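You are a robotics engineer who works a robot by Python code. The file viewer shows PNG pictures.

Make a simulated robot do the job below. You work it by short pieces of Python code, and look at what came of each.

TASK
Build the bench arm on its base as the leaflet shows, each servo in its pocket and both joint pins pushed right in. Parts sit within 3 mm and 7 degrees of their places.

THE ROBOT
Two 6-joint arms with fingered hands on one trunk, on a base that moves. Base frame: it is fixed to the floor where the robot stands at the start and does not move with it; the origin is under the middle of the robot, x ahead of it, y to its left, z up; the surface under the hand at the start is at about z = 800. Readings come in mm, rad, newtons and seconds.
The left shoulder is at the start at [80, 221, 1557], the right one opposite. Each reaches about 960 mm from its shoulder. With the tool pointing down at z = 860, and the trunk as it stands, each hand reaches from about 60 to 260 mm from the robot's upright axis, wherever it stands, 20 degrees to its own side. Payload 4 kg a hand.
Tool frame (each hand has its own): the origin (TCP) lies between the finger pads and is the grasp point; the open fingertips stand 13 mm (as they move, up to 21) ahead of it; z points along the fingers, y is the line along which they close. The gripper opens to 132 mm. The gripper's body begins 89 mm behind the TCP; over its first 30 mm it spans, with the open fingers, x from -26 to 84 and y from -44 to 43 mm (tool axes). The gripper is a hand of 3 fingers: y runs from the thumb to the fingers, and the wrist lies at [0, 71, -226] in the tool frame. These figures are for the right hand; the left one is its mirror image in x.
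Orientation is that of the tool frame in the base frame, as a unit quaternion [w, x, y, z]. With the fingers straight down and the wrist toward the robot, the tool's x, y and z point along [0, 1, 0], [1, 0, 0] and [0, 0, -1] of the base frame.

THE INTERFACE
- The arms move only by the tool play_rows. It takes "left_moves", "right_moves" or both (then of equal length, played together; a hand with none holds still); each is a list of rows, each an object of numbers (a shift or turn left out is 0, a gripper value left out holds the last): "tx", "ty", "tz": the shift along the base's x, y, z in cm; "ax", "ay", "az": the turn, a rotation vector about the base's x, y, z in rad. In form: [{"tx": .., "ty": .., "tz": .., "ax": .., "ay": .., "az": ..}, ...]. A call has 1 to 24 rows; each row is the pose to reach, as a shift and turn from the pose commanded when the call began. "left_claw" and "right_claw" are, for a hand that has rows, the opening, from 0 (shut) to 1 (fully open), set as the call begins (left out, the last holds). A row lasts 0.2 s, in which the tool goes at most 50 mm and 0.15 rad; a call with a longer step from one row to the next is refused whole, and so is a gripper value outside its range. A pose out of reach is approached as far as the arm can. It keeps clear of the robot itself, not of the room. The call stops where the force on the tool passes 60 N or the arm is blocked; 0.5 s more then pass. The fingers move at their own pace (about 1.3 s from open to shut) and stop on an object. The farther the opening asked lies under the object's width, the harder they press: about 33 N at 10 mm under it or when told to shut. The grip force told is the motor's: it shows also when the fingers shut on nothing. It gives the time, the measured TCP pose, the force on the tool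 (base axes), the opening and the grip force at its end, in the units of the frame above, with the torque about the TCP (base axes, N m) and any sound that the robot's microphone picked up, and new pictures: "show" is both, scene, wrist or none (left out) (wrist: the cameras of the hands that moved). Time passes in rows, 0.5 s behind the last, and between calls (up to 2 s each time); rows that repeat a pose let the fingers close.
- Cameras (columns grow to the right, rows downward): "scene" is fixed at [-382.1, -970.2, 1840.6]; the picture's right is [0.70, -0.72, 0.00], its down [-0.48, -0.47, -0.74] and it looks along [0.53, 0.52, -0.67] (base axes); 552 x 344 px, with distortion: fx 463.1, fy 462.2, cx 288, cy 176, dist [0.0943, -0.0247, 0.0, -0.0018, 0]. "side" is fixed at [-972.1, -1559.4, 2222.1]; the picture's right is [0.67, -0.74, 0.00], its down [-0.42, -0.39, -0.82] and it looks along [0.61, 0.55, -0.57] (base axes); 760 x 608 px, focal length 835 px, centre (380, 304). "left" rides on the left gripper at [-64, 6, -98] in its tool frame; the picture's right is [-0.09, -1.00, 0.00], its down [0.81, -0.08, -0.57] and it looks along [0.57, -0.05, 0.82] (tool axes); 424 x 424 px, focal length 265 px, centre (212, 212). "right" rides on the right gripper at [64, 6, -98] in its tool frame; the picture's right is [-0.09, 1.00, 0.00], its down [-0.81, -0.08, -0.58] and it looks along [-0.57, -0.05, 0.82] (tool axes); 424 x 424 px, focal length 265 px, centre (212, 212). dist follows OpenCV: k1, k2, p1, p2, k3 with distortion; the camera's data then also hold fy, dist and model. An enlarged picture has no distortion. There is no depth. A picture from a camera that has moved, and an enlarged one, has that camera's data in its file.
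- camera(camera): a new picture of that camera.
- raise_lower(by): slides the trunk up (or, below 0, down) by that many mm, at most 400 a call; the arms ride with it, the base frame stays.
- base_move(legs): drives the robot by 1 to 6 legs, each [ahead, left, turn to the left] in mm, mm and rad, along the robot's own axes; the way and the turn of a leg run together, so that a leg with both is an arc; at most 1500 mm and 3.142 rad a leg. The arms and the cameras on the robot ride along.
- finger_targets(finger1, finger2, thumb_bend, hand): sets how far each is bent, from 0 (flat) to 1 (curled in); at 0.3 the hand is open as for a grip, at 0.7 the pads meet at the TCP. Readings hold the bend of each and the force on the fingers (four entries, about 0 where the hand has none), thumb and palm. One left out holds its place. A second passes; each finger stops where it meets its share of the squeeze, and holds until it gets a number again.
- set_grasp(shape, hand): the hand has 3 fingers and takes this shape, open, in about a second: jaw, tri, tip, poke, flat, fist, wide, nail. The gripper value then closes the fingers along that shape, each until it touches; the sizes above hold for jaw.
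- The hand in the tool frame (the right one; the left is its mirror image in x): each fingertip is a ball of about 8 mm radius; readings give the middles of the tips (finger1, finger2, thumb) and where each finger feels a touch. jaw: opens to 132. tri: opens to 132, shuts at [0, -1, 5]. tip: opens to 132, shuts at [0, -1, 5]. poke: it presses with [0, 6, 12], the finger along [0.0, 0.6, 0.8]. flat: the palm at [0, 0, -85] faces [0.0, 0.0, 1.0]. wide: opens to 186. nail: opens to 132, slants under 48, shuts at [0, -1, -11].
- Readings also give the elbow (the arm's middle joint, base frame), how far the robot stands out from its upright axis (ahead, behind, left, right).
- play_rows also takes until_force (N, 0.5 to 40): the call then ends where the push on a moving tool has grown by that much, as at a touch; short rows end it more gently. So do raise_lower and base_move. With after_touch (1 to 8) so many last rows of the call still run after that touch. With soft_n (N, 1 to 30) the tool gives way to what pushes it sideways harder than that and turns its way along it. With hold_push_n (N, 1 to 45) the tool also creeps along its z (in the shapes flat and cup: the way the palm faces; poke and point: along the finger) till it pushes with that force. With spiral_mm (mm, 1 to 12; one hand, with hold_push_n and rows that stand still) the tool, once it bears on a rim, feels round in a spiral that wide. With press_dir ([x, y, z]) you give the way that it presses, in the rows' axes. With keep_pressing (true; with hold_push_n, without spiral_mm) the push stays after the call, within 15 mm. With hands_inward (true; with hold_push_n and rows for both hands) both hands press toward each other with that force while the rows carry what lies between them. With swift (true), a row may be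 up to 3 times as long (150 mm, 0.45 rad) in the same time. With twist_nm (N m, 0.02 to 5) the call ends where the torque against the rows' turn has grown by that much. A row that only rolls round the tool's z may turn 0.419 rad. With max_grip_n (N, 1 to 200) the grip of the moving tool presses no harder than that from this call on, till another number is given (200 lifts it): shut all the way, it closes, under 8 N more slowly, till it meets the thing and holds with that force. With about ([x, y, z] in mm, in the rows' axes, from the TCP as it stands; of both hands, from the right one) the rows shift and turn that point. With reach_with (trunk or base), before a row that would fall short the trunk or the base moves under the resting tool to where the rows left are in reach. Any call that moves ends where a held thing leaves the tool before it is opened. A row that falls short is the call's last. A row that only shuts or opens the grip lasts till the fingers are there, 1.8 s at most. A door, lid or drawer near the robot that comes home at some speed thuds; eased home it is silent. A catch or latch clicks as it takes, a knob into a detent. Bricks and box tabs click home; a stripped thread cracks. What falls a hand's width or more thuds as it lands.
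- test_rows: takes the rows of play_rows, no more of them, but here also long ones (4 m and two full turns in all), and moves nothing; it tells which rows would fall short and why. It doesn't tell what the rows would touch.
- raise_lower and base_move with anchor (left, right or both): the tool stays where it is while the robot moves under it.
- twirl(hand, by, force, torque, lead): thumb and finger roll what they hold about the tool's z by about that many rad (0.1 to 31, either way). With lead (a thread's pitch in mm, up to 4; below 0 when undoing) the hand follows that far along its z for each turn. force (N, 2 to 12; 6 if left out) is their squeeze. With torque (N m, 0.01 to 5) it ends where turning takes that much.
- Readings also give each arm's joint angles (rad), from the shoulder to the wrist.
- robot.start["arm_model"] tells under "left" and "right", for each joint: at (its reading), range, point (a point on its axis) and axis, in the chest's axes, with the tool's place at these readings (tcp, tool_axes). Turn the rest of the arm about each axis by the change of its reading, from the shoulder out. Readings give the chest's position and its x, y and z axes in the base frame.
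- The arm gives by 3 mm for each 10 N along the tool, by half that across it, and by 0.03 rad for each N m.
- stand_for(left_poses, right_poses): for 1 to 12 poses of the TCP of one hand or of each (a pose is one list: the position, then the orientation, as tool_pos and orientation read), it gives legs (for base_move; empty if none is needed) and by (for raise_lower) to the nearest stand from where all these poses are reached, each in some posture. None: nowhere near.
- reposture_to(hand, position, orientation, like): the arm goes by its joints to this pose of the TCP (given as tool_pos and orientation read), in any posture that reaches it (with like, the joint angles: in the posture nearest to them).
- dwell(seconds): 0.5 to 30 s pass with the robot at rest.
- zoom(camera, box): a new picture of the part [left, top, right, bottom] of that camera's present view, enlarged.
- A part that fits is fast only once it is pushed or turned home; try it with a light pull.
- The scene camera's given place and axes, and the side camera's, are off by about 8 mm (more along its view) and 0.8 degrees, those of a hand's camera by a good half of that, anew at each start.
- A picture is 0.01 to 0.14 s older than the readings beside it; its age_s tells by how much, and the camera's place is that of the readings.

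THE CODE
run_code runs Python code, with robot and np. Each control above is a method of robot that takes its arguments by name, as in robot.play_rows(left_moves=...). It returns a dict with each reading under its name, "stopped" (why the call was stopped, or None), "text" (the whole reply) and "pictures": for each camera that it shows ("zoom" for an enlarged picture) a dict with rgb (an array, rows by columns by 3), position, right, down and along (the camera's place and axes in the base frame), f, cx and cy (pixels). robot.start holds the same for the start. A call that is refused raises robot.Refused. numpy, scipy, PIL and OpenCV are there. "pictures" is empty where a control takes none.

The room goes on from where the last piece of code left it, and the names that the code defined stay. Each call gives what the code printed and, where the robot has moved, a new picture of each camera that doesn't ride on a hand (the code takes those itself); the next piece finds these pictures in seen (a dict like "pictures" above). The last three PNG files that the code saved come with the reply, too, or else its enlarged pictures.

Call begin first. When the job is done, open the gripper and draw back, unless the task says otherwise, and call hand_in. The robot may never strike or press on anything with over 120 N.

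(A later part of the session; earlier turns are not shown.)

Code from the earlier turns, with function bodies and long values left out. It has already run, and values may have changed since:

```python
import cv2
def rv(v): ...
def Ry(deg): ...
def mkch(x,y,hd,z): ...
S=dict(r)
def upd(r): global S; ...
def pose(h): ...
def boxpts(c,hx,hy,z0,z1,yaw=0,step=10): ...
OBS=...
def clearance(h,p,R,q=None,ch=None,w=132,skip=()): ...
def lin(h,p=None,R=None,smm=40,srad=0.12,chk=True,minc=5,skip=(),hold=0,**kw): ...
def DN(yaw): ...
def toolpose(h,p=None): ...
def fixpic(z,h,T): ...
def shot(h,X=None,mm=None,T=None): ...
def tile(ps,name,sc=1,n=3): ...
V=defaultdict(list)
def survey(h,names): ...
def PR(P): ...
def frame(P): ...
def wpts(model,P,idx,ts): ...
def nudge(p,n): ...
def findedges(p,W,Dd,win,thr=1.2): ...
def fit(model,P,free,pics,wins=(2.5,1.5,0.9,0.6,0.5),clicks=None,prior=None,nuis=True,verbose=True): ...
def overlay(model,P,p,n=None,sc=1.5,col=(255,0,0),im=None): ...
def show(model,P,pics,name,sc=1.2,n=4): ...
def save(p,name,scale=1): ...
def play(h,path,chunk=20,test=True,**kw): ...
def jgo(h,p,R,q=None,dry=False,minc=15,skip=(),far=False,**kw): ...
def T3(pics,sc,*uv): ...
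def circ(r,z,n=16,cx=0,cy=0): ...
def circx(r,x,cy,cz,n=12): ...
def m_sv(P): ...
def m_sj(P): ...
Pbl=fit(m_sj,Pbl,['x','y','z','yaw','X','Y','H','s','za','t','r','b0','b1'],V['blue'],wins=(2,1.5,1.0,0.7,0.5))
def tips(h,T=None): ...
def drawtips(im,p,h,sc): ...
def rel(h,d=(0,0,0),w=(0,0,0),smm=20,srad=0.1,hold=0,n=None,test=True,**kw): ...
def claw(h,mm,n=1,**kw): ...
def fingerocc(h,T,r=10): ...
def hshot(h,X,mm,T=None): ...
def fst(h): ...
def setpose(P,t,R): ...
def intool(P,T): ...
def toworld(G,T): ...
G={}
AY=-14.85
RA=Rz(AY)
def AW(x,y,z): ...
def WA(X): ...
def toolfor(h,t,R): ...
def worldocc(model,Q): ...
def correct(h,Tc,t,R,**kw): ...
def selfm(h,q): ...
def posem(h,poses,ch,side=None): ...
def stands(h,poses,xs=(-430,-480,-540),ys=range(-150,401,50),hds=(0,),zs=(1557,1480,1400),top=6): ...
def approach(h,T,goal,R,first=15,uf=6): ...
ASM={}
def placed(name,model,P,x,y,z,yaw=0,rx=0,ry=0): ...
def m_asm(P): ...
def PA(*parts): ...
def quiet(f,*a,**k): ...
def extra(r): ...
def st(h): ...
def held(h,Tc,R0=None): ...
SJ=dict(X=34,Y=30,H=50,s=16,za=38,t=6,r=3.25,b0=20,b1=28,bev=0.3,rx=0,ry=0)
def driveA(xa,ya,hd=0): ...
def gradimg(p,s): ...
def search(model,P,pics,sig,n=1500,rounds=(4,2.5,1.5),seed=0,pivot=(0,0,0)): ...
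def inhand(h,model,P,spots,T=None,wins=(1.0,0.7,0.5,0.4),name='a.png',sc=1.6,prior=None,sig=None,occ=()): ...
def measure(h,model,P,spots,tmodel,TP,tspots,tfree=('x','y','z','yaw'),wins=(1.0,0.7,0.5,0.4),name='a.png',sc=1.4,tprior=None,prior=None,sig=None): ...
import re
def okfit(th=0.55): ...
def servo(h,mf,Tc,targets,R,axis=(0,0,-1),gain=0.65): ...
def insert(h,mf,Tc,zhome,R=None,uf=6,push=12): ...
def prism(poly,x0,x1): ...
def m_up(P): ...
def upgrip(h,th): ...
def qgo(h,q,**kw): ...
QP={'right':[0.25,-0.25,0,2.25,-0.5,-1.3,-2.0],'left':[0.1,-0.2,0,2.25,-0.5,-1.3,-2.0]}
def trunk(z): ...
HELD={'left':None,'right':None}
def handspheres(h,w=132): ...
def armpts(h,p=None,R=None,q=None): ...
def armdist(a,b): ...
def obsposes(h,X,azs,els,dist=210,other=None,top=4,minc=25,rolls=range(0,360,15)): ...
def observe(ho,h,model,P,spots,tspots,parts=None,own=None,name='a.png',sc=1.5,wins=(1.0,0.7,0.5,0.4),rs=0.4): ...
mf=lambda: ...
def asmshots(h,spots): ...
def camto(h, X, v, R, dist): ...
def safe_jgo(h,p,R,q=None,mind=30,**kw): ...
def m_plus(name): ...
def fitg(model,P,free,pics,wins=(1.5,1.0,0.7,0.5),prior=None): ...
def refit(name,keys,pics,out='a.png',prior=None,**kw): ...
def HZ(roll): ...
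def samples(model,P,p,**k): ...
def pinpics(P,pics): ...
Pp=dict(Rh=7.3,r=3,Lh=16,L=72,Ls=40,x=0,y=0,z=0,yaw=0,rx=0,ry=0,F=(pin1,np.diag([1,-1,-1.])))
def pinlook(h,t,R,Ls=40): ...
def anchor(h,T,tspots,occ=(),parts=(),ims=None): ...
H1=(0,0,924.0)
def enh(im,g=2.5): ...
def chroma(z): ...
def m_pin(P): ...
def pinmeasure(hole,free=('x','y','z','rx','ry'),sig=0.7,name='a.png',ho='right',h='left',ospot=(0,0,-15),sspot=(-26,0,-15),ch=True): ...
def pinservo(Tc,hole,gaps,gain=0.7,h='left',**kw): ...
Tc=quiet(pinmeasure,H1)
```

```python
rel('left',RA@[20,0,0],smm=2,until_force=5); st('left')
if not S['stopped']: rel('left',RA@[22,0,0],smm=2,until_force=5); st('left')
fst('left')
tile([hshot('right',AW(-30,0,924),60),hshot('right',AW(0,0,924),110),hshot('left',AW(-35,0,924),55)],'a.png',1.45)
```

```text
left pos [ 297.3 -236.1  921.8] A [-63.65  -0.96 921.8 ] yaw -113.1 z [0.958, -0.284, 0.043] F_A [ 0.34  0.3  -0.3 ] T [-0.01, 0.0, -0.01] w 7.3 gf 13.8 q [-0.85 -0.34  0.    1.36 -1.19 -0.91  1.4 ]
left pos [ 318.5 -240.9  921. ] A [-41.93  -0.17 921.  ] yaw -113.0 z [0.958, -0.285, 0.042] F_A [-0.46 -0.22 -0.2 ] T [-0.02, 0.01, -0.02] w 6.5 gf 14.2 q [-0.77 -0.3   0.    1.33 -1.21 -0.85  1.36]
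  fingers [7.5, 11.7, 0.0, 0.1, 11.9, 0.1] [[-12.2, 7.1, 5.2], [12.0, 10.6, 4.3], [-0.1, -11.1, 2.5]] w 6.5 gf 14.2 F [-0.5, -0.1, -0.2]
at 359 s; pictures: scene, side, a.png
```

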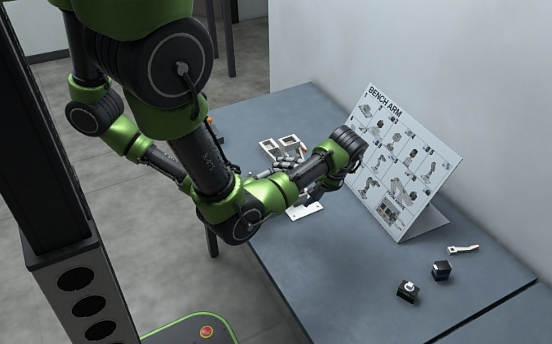

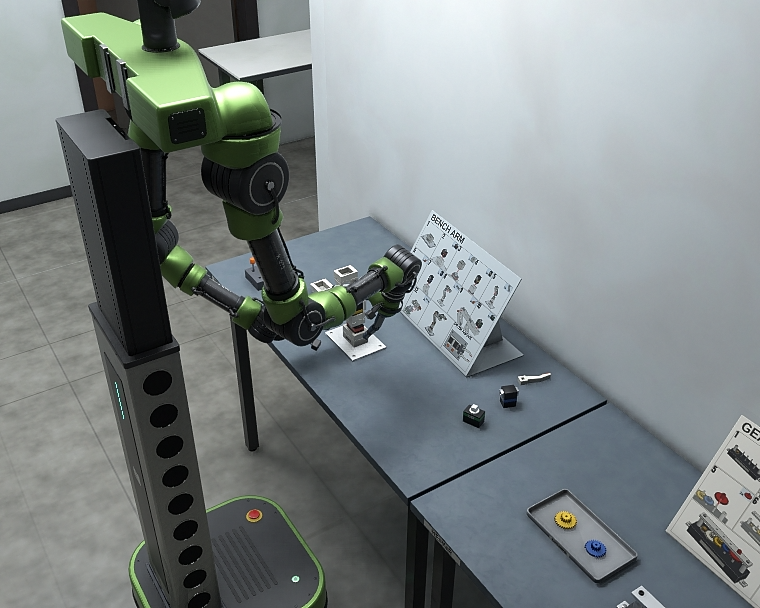

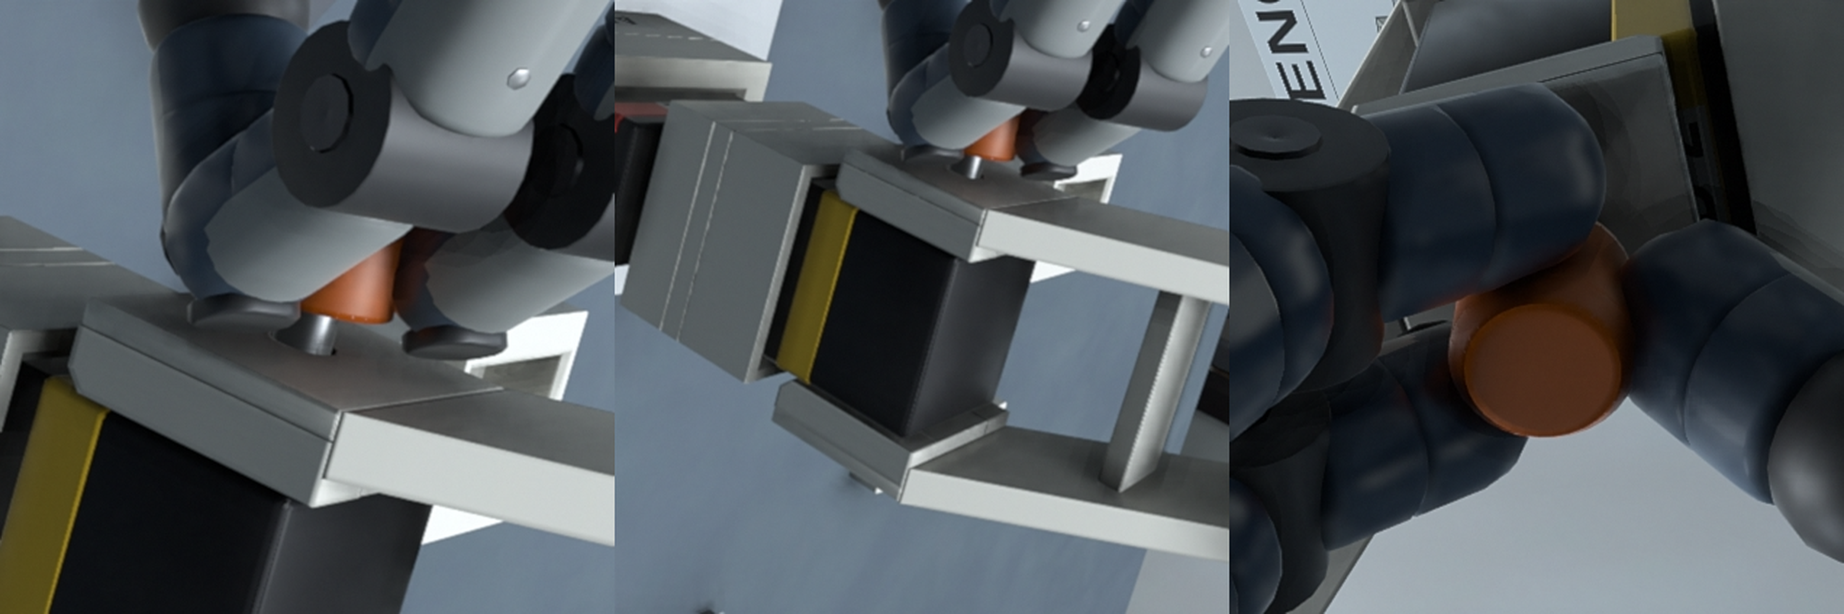

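```python
def pinpush(hole,h='left',uf=11):
    claw(h,22); HELD[h]=None; rel(h,RA@[-26,0,0],smm=6); claw(h,8,2)
    T=toolpose(h); th=tips(h,T)[2]; e=WA(th)-np.array(hole); print('thumb',e)
    rel(h,RA@[0,-e[1],-e[2]],hold=2,smm=6); T=toolpose(h); print('tips',WA(tips(h,T))-np.array(hole))
    rel(h,RA@[24,0,0],smm=1.2,until_force=uf); st(h); fst(h); print('tips',WA(tips(h,toolpose(h)))-np.array(hole))
pinpush(H1)
tile([hshot('right',AW(-30,0,924),60),hshot('right',AW(0,0,924),110),hshot('left',AW(-35,0,924),55)],'a.png',1.45)
```

```text
thumb [-62.39   5.37 -14.16]
tips [[-63.34 -20.58  17.66]
 [-63.39   2.83  26.43]
 [-63.39   1.08  -0.48]]
   >> stopped in row 17 (left hand): the force on the tool changed by as much as was asked; the commanded pose now lies on the row's line, as far along as the tool got
STOPPED stopped in row 17 (left hand): the force on the tool changed by as much as was asked; the commanded pose now lies on the row's line, as far along as the tool got
left pos [ 303.5 -242.9  934.9] A [-55.91  -5.95 934.9 ] yaw -111.7 z [0.959, -0.281, 0.035] F_A [-4.88  0.05  2.2 ] T [0.05, 0.02, 0.05] w 7.7 gf 0.0 q [-0.84 -0.34  0.    1.41 -1.15 -0.92  1.33]
  fingers [0.1, 0.0, 0.1, 0.0, 5.0, 0.1] [[-12.7, 11.4, 5.4], [12.3, 11.5, 5.0], [0.3, -11.5, 4.0]] w 7.7 gf 0.0 F [-4.7, 1.3, 2.2]
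tips [[-51.59 -21.74  17.2 ]
 [-51.69   1.66  26.01]
 [-51.86  -1.54   0.25]]
at 368 s; pictures: scene, side, a.png
```

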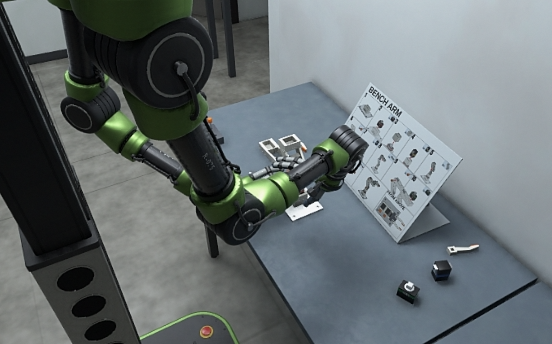

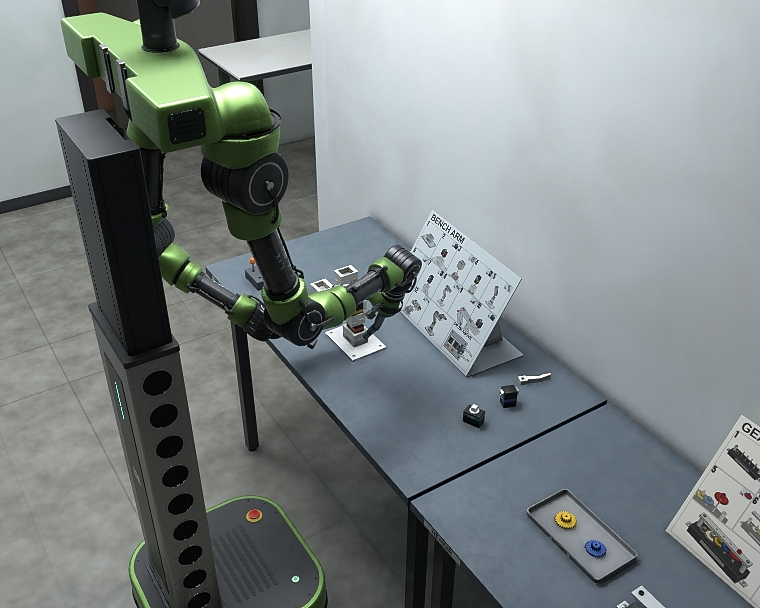

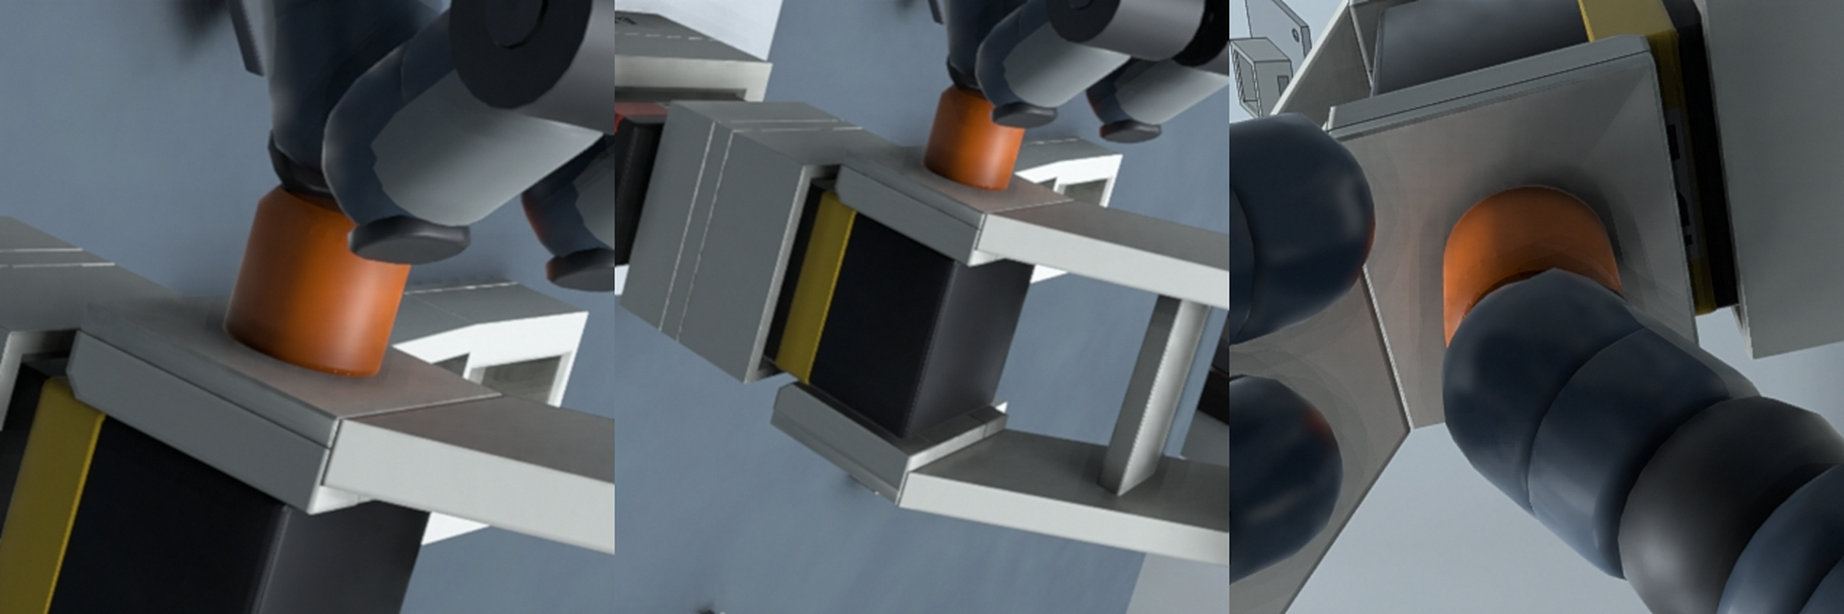

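```python
r=upd(robot.play_rows(left_moves=[{}]*12,hold_push_n=14,press_dir=[float(v) for v in RA[:,0]])); extra(r); st('left'); fst('left'); print(S.get('left_mean force'))
z1=hshot('right',AW(0,0,924),110)
rel('left',RA@[-12,0,0],smm=4,hold=2); st('left')
z2=hshot('right',AW(0,0,924),110)
tile([z1,z2],'a.png',2)
```

```text
left pos [ 303.3 -242.9  935.4] A [-56.11  -6.   935.4 ] yaw -111.8 z [0.958, -0.284, 0.034] F_A [-14.46  -1.25   2.2 ] T [0.02, 0.15, 0.11] w 7.2 gf 0.0 q [-0.83 -0.34  0.    1.41 -1.15 -0.91  1.32]
  fingers [0.1, 0.0, 0.1, 0.0, 15.1, 0.0] [[-12.7, 11.4, 5.4], [12.3, 11.5, 5.0], [0.3, -11.5, 4.0]] w 7.2 gf 0.0 F [-14.3, 2.5, 2.2]
[-11.98, 2.27, 1.04]
left pos [ 298.1 -241.4  935.5] A [-61.52  -5.88 935.5 ] yaw -112.6 z [0.957, -0.286, 0.038] F_A [-0.22  0.05 -0.3 ] T [0.01, -0.01, 0.02] w 7.1 gf 0.1 q [-0.85 -0.35  0.    1.42 -1.15 -0.93  1.34]
at 372 s; pictures: scene, side, a.png
```

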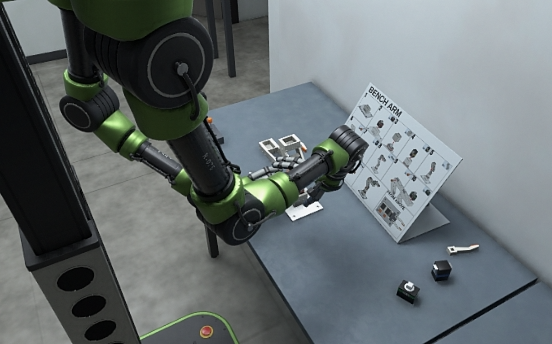

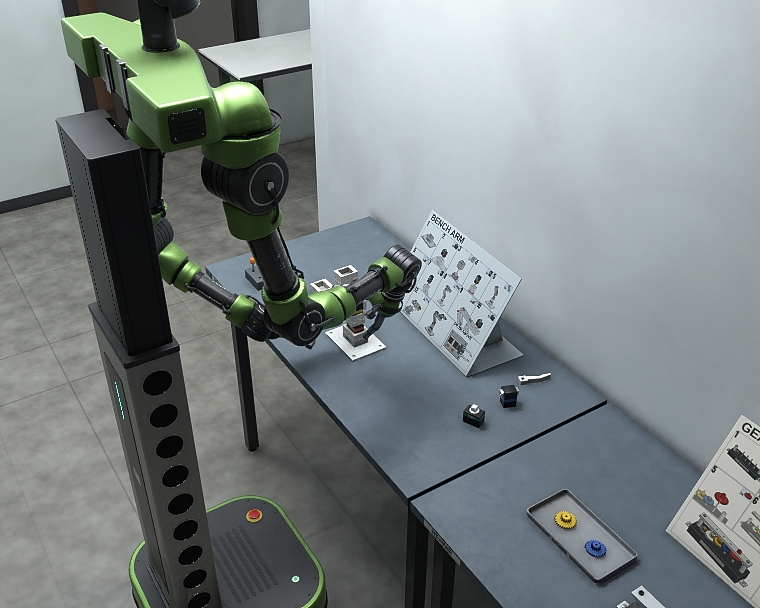

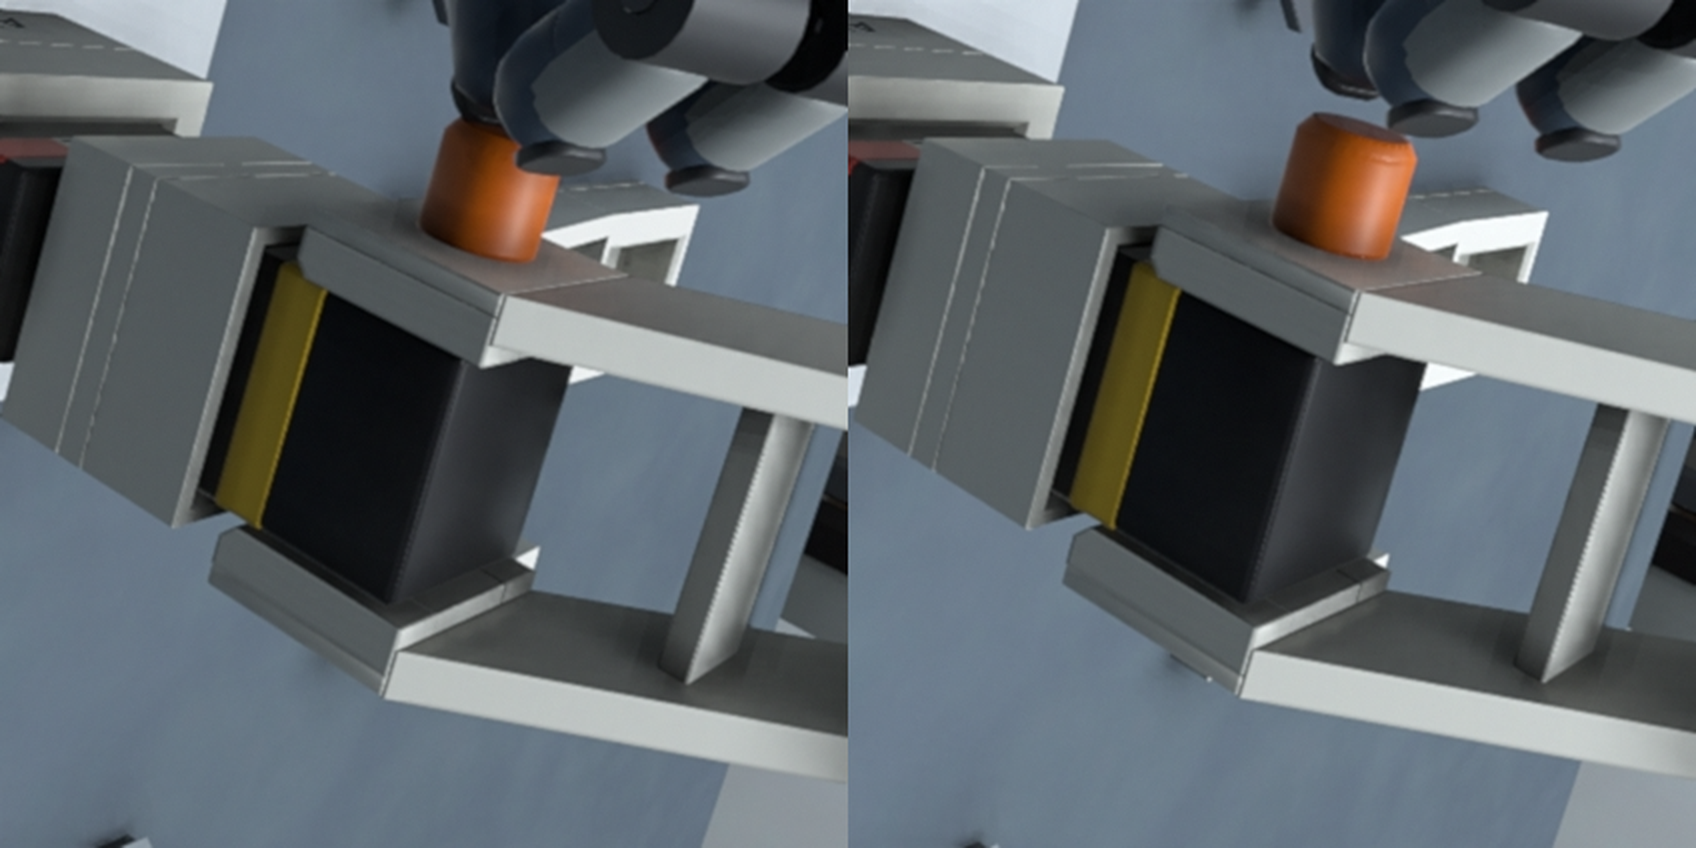

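```python
def pinpull(hole,h='left',grip=10,pull=4):
    claw(h,22); T=toolpose(h); goal=AW(hole[0]-50,hole[1],hole[2])-T[1]@[0.3,2.8,0]
    rel(h,RA@(((goal-T[0])@RA)*[0,1,1]),hold=2,smm=6); T=toolpose(h); print('pin in tool',T[1].T@(AW(hole[0]-41.5,hole[1],hole[2])-T[0]))
    rel(h,RA@[-41.0-WA(T[0])[0],0,0],smm=1.5,until_force=2); st(h)
    claw(h,0,max_grip_n=grip); claw(h,0,2); fst(h); z1=hshot('right',AW(hole[0]-25,hole[1],hole[2]),60)
    rel(h,RA@[-pull,0,0],smm=1,hold=3); st(h); fst(h); print('mean F',np.array(S.get(h+'_mean force'))@RA); z2=hshot('right',AW(hole[0]-25,hole[1],hole[2]),60)
    tile([z1,z2],'a.png',1.6)
pinpull(H1)
```

```text
pin in tool [-0.52  3.23 18.96]
left pos [ 320.3 -240.3  920.2] A [-40.34   0.87 920.2 ] yaw -112.8 z [0.957, -0.287, 0.039] F_A [ 0.06 -0.61 -0.4 ] T [0.01, -0.03, 0.03] w 21.6 gf 0.0 q [-0.76 -0.3   0.    1.33 -1.2  -0.84  1.35]
  fingers [3.3, 4.2, 0.0, 0.1, 7.1, 0.0] [[-11.8, 11.1, 4.5], [12.4, 11.7, 5.8], [0.7, -12.7, 5.3]] w 5.1 gf 7.2 F [0.1, 0.3, 0.9]
left pos [ 317.4 -240.8  920.5] A [-43.02  -0.36 920.5 ] yaw -112.4 z [0.958, -0.285, 0.037] F_A [ 5.87 -0.3  -0.4 ] T [-0.03, 0.12, 0.0] w 5.2 gf 9.9 q [-0.77 -0.3   0.    1.34 -1.19 -0.85  1.35]
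  fingers [4.0, 5.2, 0.0, 0.0, 9.8, 0.1] [[-11.9, 8.3, 4.0], [11.7, 11.9, 4.3], [0.7, -12.7, 5.3]] w 5.2 gf 9.9 F [5.6, -1.8, -0.4]
mean F [ 5.36  0.01 -0.02]
at 380 s; pictures: scene, side, a.png
```

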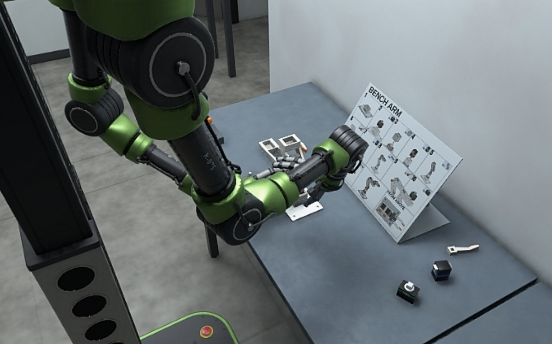

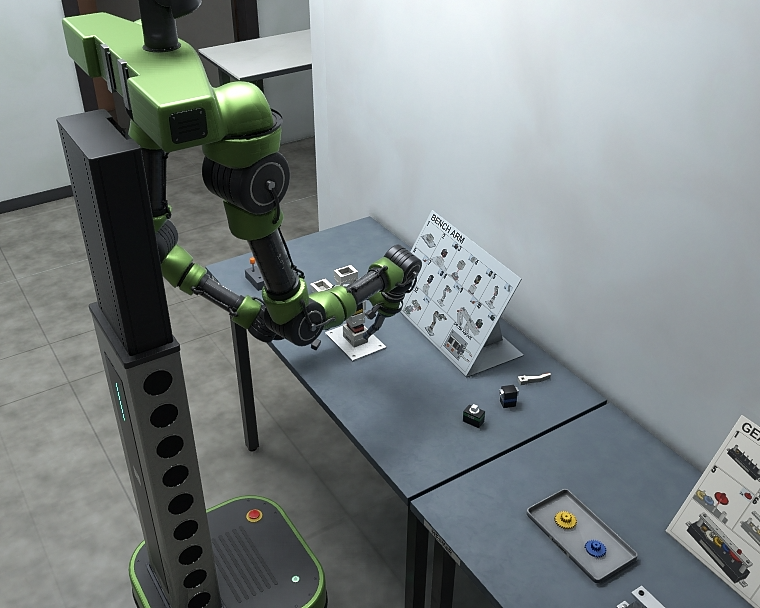

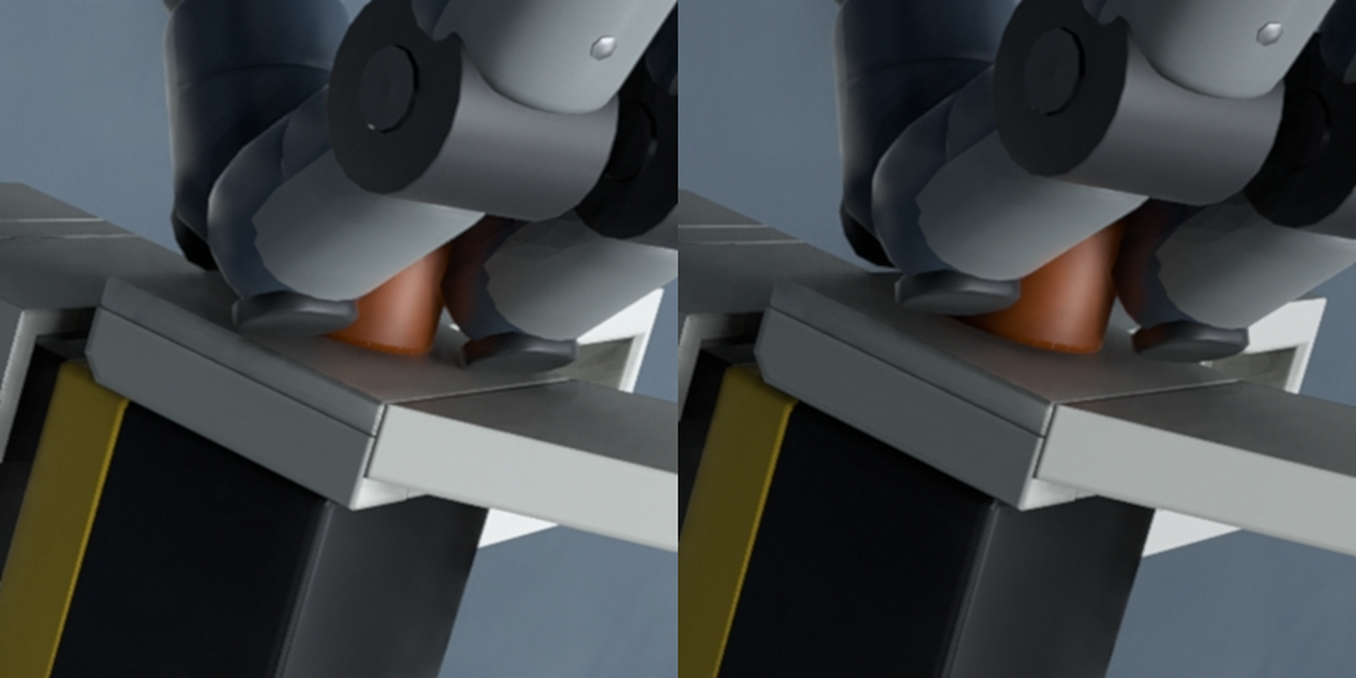

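```python
rel('left',RA@[3.5,0,0],smm=1.5); claw('left',24); rel('left',RA@[-70,0,0],smm=12); claw('left',60,max_grip_n=22)
OBS['asm']=np.vstack([OBS['asm'],boxpts(AW(-34,0,0),8,8,916,932,AY)])
V['asm']=asmshots('right',[((0,0,915),110),((0,35,980),120)])+asmshots('left',[((0,0,930),130)])
Pbl.update(SJ); V['blue']=[fixpic(p,p['hand'],p['T']) for p in V['blue']]; Pbl=fit(m_sj,Pbl,['x','y','z','yaw'],V['blue'])
tp=np.array([Pbl['x'],Pbl['y'],837])
for yp,yq in((90,75.15),(-90,-104.85)):
  for tl in(0,-15*np.sign(yp),-25*np.sign(yp)):
    Rp=DN(yp+Pbl['yaw'])@Ry(tl); Rq=DN(yq)@Ry(tl); print(yp,tl,{k:int(v) for k,v in clearance('right',tp,Rp,w=56).items() if v<70})
    stands('right',[(tp,Rp),(tp+[0,0,100],Rp)],ys=range(-200,201,50),top=3); stands('right',[(AW(0,46,1030),Rq),(AW(0,46,1085),Rq)],xs=(-430,-480,-540,-600),ys=range(-200,451,50),zs=(1580,),top=3)
tile([overlay(m_asm,PA(),z,None,1.45) for z in V['asm']],'a.png')
```

```text
x=435.38±0.36 y=-717.39±0.35 z=798.92±0.36 yaw=-35.72±0.09 | inl ['290/357', '269/313', '276/320'] | nuis max 1.1
90 0 {'table': 24, 'leaf': 37, 'blue': 13}
right [(0.25, -430, 50, 0, 1400), (0.19, -430, 100, 0, 1400), (0.17, -430, 0, 0, 1400)] | now -9.00
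right [(0.37, -600, 450, 0, 1580), (0.32, -540, 450, 0, 1580), (0.31, -430, 450, 0, 1580)] | now -0.20
90 -15 {'table': 21, 'leaf': 60, 'green': 53, 'blue': 13}
right [(0.47, -430, 150, 0, 1400), (0.45, -430, 100, 0, 1400), (0.45, -430, 0, 0, 1480)] | now -9.00
right [(0.53, -600, 450, 0, 1580), (0.51, -480, 450, 0, 1580), (0.51, -540, 450, 0, 1580)] | now -0.13
90 -25 {'table': 19, 'leaf': 59, 'green': 35, 'blue': 13}
right [(0.64, -430, 150, 0, 1400), (0.58, -430, 0, 0, 1480), (0.56, -430, 100, 0, 1400)] | now -9.00
right [(0.68, -600, 450, 0, 1580), (0.67, -540, 450, 0, 1580), (0.61, -600, 400, 0, 1580)] | now -0.07
-90 0 {'table': 24, 'leaf': 65, 'green': 59, 'blue': 13}
right [(0.46, -430, -200, 0, 1480), (0.42, -430, -150, 0, 1480), (0.37, -480, -200, 0, 1400)] | now -9.00
right [(0.65, -480, -200, 0, 1580), (0.64, -480, -150, 0, 1580), (0.62, -430, -150, 0, 1580)] | now 0.52
-90 15 {'table': 21, 'leaf': 62, 'green': 51, 'blue': 13}
right [(0.64, -430, -200, 0, 1480), (0.58, -430, -150, 0, 1480), (0.53, -430, -100, 0, 1480)] | now -9.00
right [(0.8, -540, -150, 0, 1580), (0.75, -540, -100, 0, 1580), (0.74, -480, -150, 0, 1580)] | now 0.67
-90 25 {'table': 19, 'leaf': 61, 'green': 43, 'blue': 13}
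right [(0.78, -430, -200, 0, 1480), (0.73, -430, -150, 0, 1480), (0.67, -430, -100, 0, 1480)] | now -9.00
right [(0.83, -540, -50, 0, 1580), (0.82, -600, -50, 0, 1580), (0.79, -600, 0, 0, 1580)] | now 0.80
at 386 s; pictures: scene, side, a.png
```

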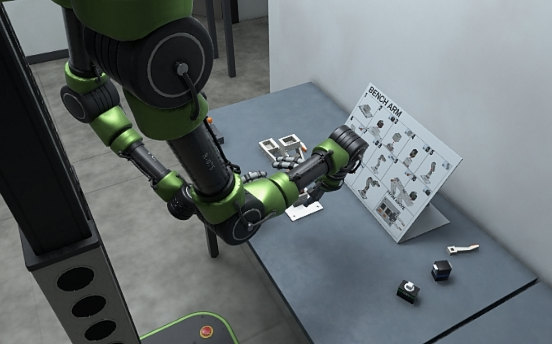

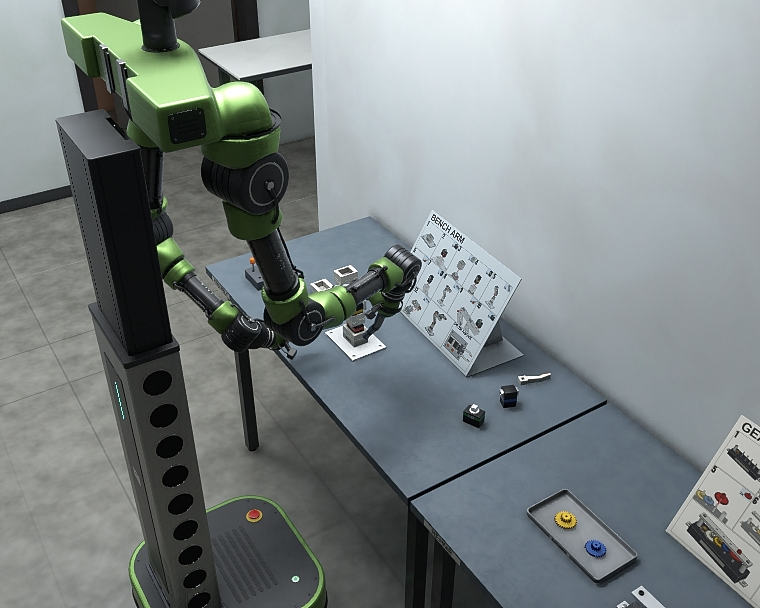

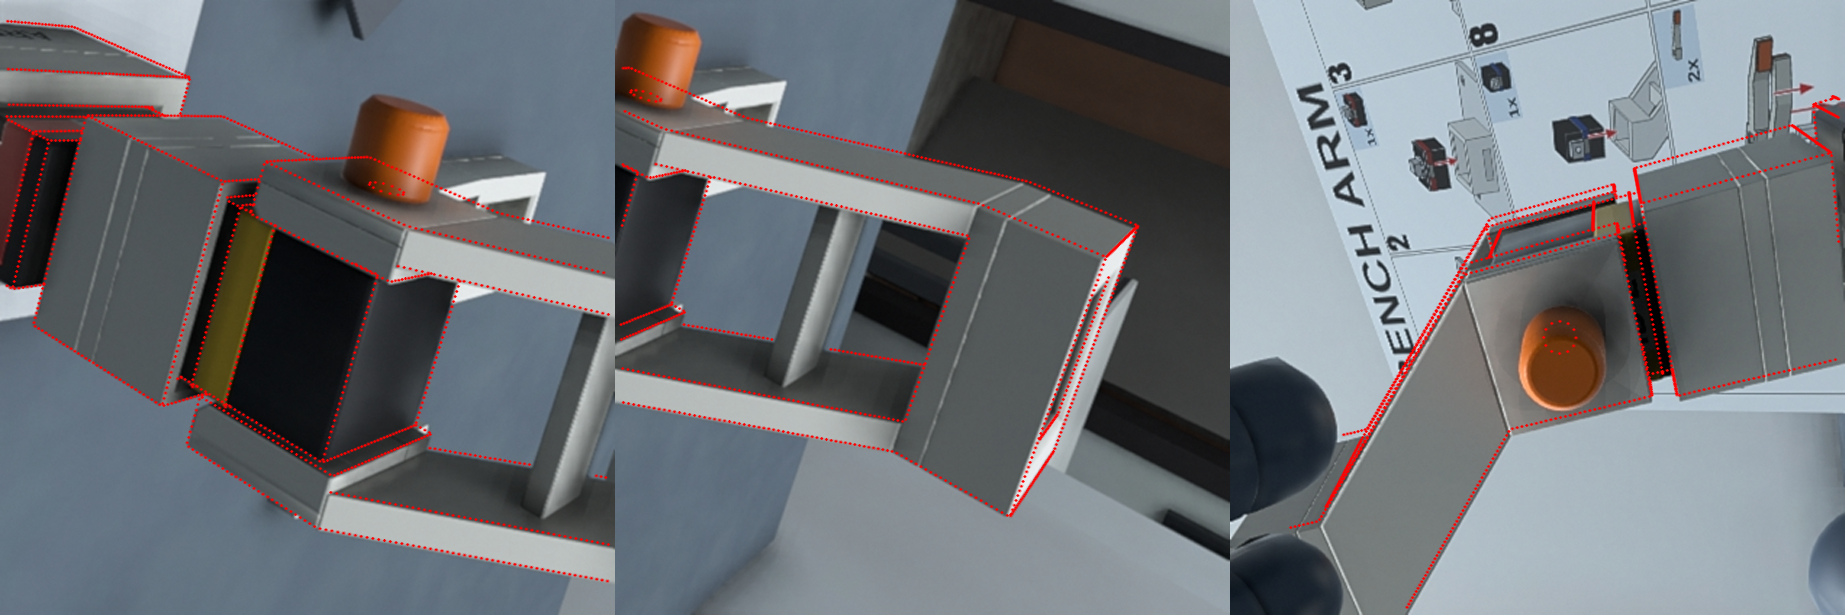

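```python
refit('upper',['x','y','z','rx','ry','yaw'],V['asm'],out=None)
def m_head(P): return [(np.array([0,0,0.]),np.array([0,0,0.01]))],[np.vstack([circx(8.3,0,0,0),circx(8.3,-15.3,0,0)])]
placed('pin1',m_head,{},-26.5,0,924)
OBS['fing2']=boxpts((555,-728),45,10,800,815,-30)
safe_jgo('left',AW(-130,150,1030),pose('left')[1],minc=25)
qgo('left',QP['left'],far=True,minc=30)
safe_jgo('right',pose('right')[0]+RA@[0,-110,70],pose('right')[1],minc=30)
Rp=DN(-90+Pbl['yaw']); o=AW(-450,-130,0)
print(posem('right',[(tp,Rp),(tp+[0,0,100],Rp)],mkch(o[0],o[1],AY,1470)),posem('right',[(AW(0,46,1030),DN(-104.85)),(AW(0,46,1085),DN(-104.85))],mkch(o[0],o[1],AY,1557)))
pth=jgo('right',AW(20,-380,1050),DN(-125),dry=True); print(np.array([np.r_[WA(p),R_[:,2]*100] for p,R_ in pth])[::4].round().tolist())
```

```text
p_x=0.53±0.07 p_y=0.22±0.06 p_z=923.97±0.05 p_rx=-0.21±0.06 p_ry=-0.12±0.06 p_yaw=-0.01±0.06 | inl ['552/751', '474/533', '481/658'] nuis 2.1
arm dist 87
path n 7 margin 0.37 jump 0.47 qend [ 0.19 -0.78  0.    1.92 -0.26 -0.19 -0.14] {'table': 45, 'leaf': 289, 'asm': 52, 'pins': 251, 'wall': 484, 'green': 449, 'blue': 494, 'fore': 154, 'palm': 48, 'fing2': 544}
path n 18 margin 0.33 jump 0.13 qend [ 0.1  -0.19  0.    2.24 -0.5  -1.29 -2.  ] {'table': 178, 'leaf': 287, 'asm': 55, 'pins': 251, 'wall': 373, 'green': 560, 'blue': 585, 'fore': 190, 'palm': 152, 'fing2': 620}
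arm dist 224
path n 4 margin 0.12 jump 0.07 qend [-0.01  0.13  0.    1.68  0.24 -1.89 -2.09] {'table': 121, 'leaf': 232, 'asm': 108, 'pins': 488, 'wall': 326, 'green': 231, 'blue': 283, 'fore': 313, 'palm': 263, 'fing2': 360}
(np.float64(0.34148973026370594), [array([ 0.26,  0.56,  0.  ,  0.79,  0.72, -1.34,  1.5 ]), array([ 0.26,  0.5 ,  0.  ,  1.19,  0.7 , -1.59,  1.72])]) (np.float64(0.5484516208382295), [array([-0.72,  0.31,  0.  ,  1.49,  0.52, -1.33,  2.29]), array([-0.72,  0.34,  0.  ,  1.61,  0.51, -1.46,  2.37])])
path n 37 margin 0.12 jump 0.11 qend [ 0.29  0.17  0.    1.75  0.72 -1.8   1.84] {'table': 175, 'leaf': 140, 'asm': 186, 'pins': 579, 'wall': 221, 'green': 187, 'blue': 210, 'fore': 401, 'palm': 356, 'fing2': 281}
[[-53.0, -193.0, 1047.0, -15.0, 80.0, -58.0], [-7.0, -187.0, 1058.0, 16.0, 82.0, -54.0], [39.0, -199.0, 1066.0, 45.0, 72.0, -53.0], [78.0, -227.0, 1070.0, 66.0, 52.0, -54.0], [103.0, -266.0, 1070.0, 75.0, 28.0, -60.0], [110.0, -308.0, 1064.0, 73.0, 5.0, -68.0], [101.0, -346.0, 1057.0, 60.0, -12.0, -79.0], [78.0, -372.0, 1049.0, 40.0, -18.0, -90.0], [47.0, -383.0, 1046.0, 17.0, -12.0, -98.0], [20.0, -380.0, 1050.0, 0.0, 0.0, -100.0]]
at 394 s; pictures: scene, side
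```

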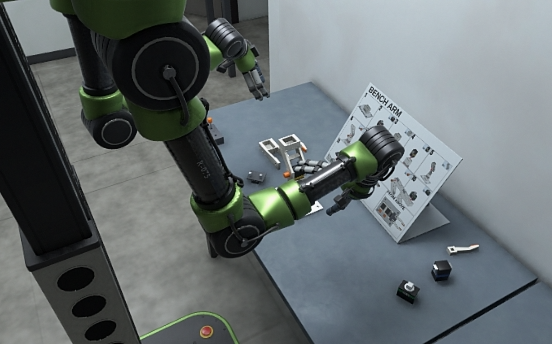

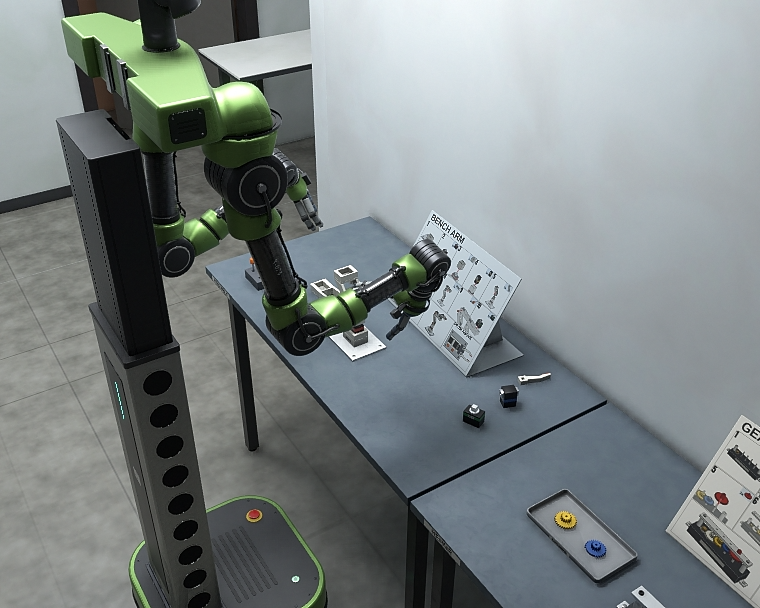

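```python
jgo('right',AW(20,-380,1050),DN(-125),far=True,right_claw=0.42)
QP['left']=[0.5,0.0,0,2.1,-0.5,-1.3,-2.0]; qgo('left',QP['left']); st('left')
driveA(-450,-130); trunk(1470)
jgo('right',tp+[0,0,100],Rp); lin('right',tp+[0,0,45],Rp,skip=('blue',),smm=20,hold=2); st('right')
z=hshot('right',(Pbl['x'],Pbl['y'],830),85); P1=fit(m_sj,search(m_sj,Pbl,[z],dict(x=1,y=1,z=1),n=300),['x','y','z','yaw'],[z],nuis=False,wins=(1,.7,.5)); print(z['T'][0])
p=shot('right'); tile([overlay(m_sj,P1,z,None,1.5),drawtips(overlay(m_sj,P1,p,None,1.5),p,'right',1.5)],'a.png'); survey('right',['fing2']);
```

```text
path n 37 margin 0.12 jump 0.11 qend [ 0.29  0.17  0.    1.75  0.72 -1.8   1.84] {'table': 175, 'leaf': 140, 'asm': 186, 'pins': 579, 'wall': 221, 'green': 187, 'blue': 210, 'fore': 401, 'palm': 356, 'fing2': 281}
path n 6 margin 0.35 jump 0.08 qend [ 0.5   0.01  0.    2.09 -0.51 -1.29 -1.99] {'table': 289, 'leaf': 317, 'asm': 152, 'pins': 261, 'wall': 367, 'green': 650, 'blue': 668, 'fore': 262, 'palm': 255, 'fing2': 696}
left pos [ 458.3  118.5 1126.8] A [   1.09  383.05 1126.8 ] yaw -106.0 z [0.472, -0.019, -0.881] F_A [ 0.73 -0.43 -0.2 ] T [0.0, 0.01, -0.01] w 59.5 gf 0.0 q [ 0.51 -0.01  0.    2.1  -0.49 -1.29 -2.01]
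robot (array([-111.03, -259.79]), np.float64(-15.159137545421093)) [-108.2, -259.9, -0.26] None
A [-452.26 -128.52    0.  ]
chest [-104.9, -262.1, 1470.8]
path n 4 margin 0.26 jump 0.17 qend [ 0.26  0.51  0.    1.17  0.7  -1.59  1.72] {'table': 124, 'leaf': 76, 'asm': 358, 'pins': 759, 'wall': 122, 'green': 82, 'blue': 76, 'fore': 540, 'palm': 521, 'fing2': 123}
right pos [ 435.2 -716.6  881.6] A [ 192.79 -430.07  881.6 ] yaw -125.7 z [0.003, -0.005, -1.0] F_A [-0.25  0.55  0.  ] T [-0.03, 0.03, 0.02] w 55.2 gf 0.0 q [ 0.26  0.5   0.    1.03  0.7  -1.47  1.62]
x=433.35±0.07 y=-716.61±0.07 z=798.65±0.22 yaw=-35.26±0.15 | inl ['241/259'] | nuis max 0.0
[ 435.53 -716.77  881.39]
at 411 s; pictures: scene, side, a.png
```

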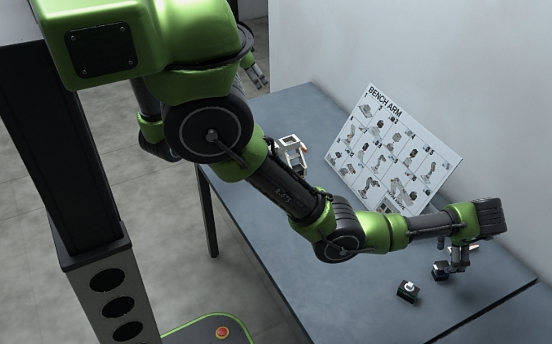

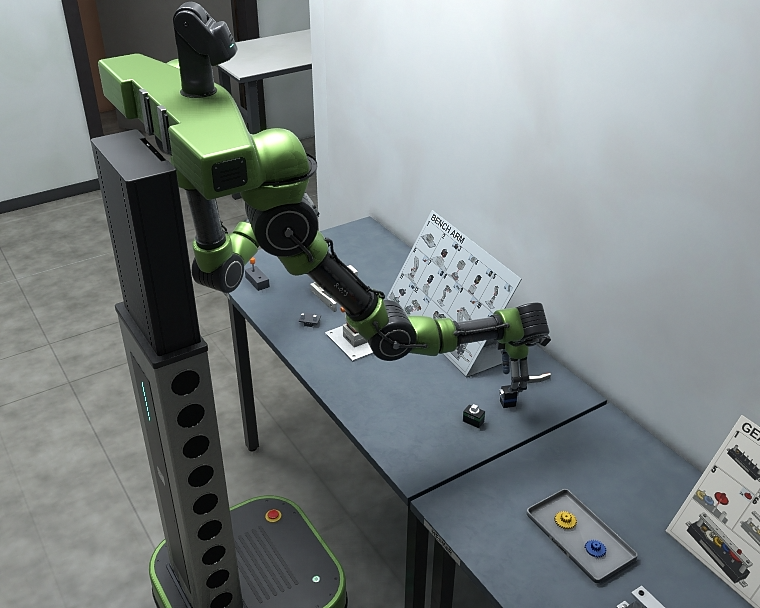

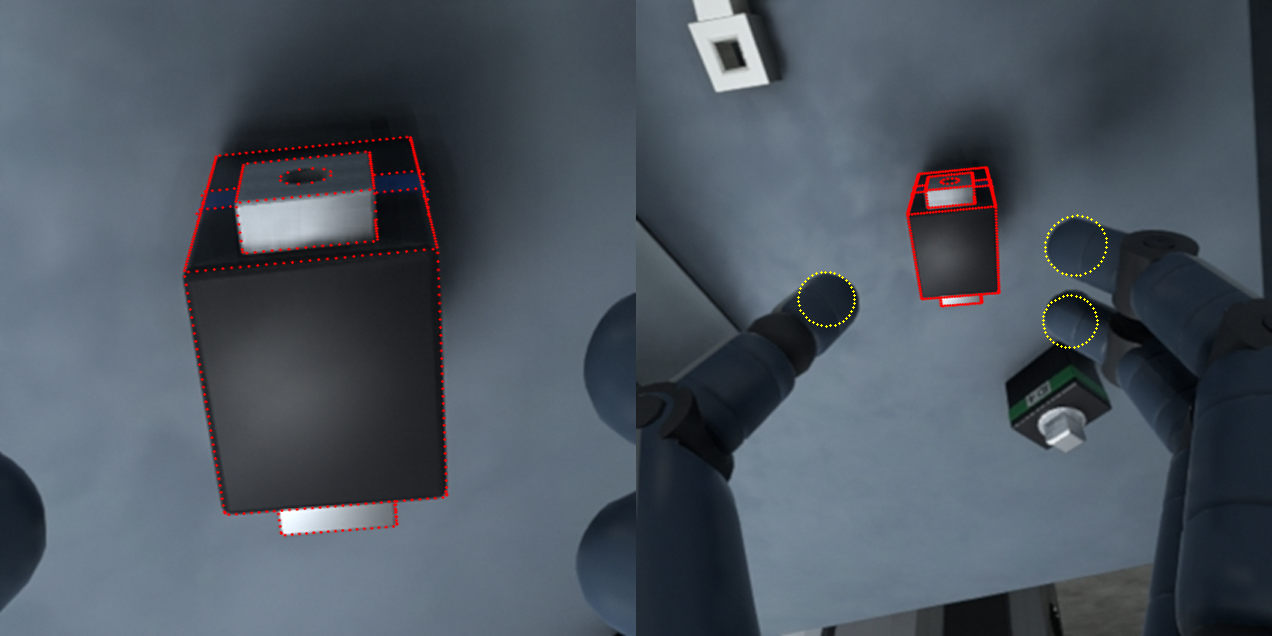

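```python
approach('right',z['T'],[P1['x'],P1['y'],P1['z']+39],DN(P1['yaw']-90),first=10)
claw('right',0,max_grip_n=22); claw('right',0,3); fst('right')
T=toolpose('right'); G['right']=intool(P1,T); sp_sj=[((0,0,30),85)]; inhand('right',m_sj,Pbl,sp_sj,T=T,sig=1.5,name='b.png')
rel('right',[0,0,20],smm=7); rel('right',RA@[-30,0,90],smm=25); fst('right'); OBS.pop('blue'); HELD['right']=np.array([[0,0,15,24],[0,0,35,26.]])
trunk(1557)
jgo('right',AW(20,-300,1080),DN(-120))
UP=ASM['upper'][1]; tU,RU=frame(UP); pb=tU+RU@[0,UP['o'],UP['zt']-UP['d']]; print('blue seat',pb)
pp,R=toolfor('right',AW(pb[0],pb[1],1050),RA); safe_jgo('right',pp,R); upd(robot.dwell(seconds=0.5)); st('right')
mf=lambda: measure('right',m_sj,Pbl,sp_sj,m_asm,PA('upper'),[((10,35,990),100)])
inhand('right',m_sj,Pbl,sp_sj,sig=1.5,name=None); Tc=mf()
```

```text
approach [ -2.18   0.16 -43.74] [0.25 0.16 0.52]
right pos [ 433.4 -718.9  837.8] A [ 191.64 -432.76  837.8 ] yaw -125.3 z [0.008, 0.004, -1.0] F_A [-0.4  -0.83 -0.9 ] T [-0.02, 0.02, -0.01] w 55.2 gf 0.0 q [ 0.27  0.53  0.    0.85  0.72 -1.37  1.51]
  fingers [10.3, 10.2, 0.1, 0.0, 20.6, 0.0] [[11.6, 20.8, 5.3], [-12.6, 21.2, 5.2], [-0.1, -19.7, 3.8]] w 25.9 gf 21.7 F [-0.5, -0.8, -0.5]
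x=0.56±0.14 y=-0.33±0.13 z=0.66±0.16 yaw=0.20±0.18 rx=1.66±0.18 ry=-0.09±0.17 | inl ['222/237'] | nuis max 0.0
  in tool [-0.51 -0.05 39.01] axes [[1.0, -0.004, 0.003], [-0.004, -1.0, 0.021], [0.003, -0.021, -1.0]]
  fingers [10.3, 10.1, 0.0, 0.0, 20.4, 0.0] [[11.6, 20.8, 5.3], [-12.6, 21.2, 5.2], [-0.1, -19.7, 3.8]] w 25.9 gf 21.9 F [1.3, 0.4, 0.0]
chest [-102.8, -264.7, 1555.2]
path n 6 margin 0.21 jump 0.12 qend [ 0.04  0.03  0.    2.02  0.7  -1.79  2.05] {'table': 193, 'leaf': 132, 'asm': 280, 'pins': 690, 'wall': 174, 'green': 151, 'fore': 482, 'palm': 446, 'fing2': 213}
blue seat [  0.4   45.93 992.1 ]
arm dist 126
path n 10 margin 0.25 jump 0.09 qend [-0.74  0.36  0.    1.61  0.48 -1.48  2.38] {'table': 229, 'leaf': 209, 'asm': 29, 'pins': 388, 'wall': 258, 'green': 230, 'fore': 234, 'palm': 217, 'fing2': 336}
right pos [ 372.9 -207.2 1091. ] A [   2.02   46.35 1091.  ] yaw -104.9 z [-0.002, -0.016, -1.0] F_A [ 0.19  0.05 -0.7 ] T [-0.02, 0.03, -0.02] w 26.3 gf 22.3 q [-0.73  0.35  0.    1.63  0.49 -1.49  2.38]
x=0.10±0.09 y=0.29±0.11 z=-0.19±0.16 yaw=0.02±0.17 rx=-0.26±0.15 ry=-0.07±0.13 | inl ['221/236'] | nuis max 0.0
  in tool [-0.41 -0.35 39.19] axes [[1.0, -0.005, 0.002], [-0.005, -1.0, 0.017], [0.002, -0.017, -1.0]]
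x=0.01±0.09 y=0.02±0.11 z=0.02±0.16 yaw=0.00±0.17 rx=0.01±0.15 ry=0.01±0.13 | inl ['222/236'] | nuis max 0.0
  in tool [-0.4  -0.37 39.17] axes [[1.0, -0.005, 0.002], [-0.005, -1.0, 0.017], [0.002, -0.017, -1.0]]
x=-0.69±0.07 y=-0.50±0.04 z=-0.34±0.19 yaw=-0.16±0.07 | inl ['289/406'] | nuis max 0.0
  held in A: [   2.59   46.69 1051.76] rot(deg, A axes) [ 0.06 -0.    0.33]
at 426 s; pictures: scene, side, b.png, a.png
```

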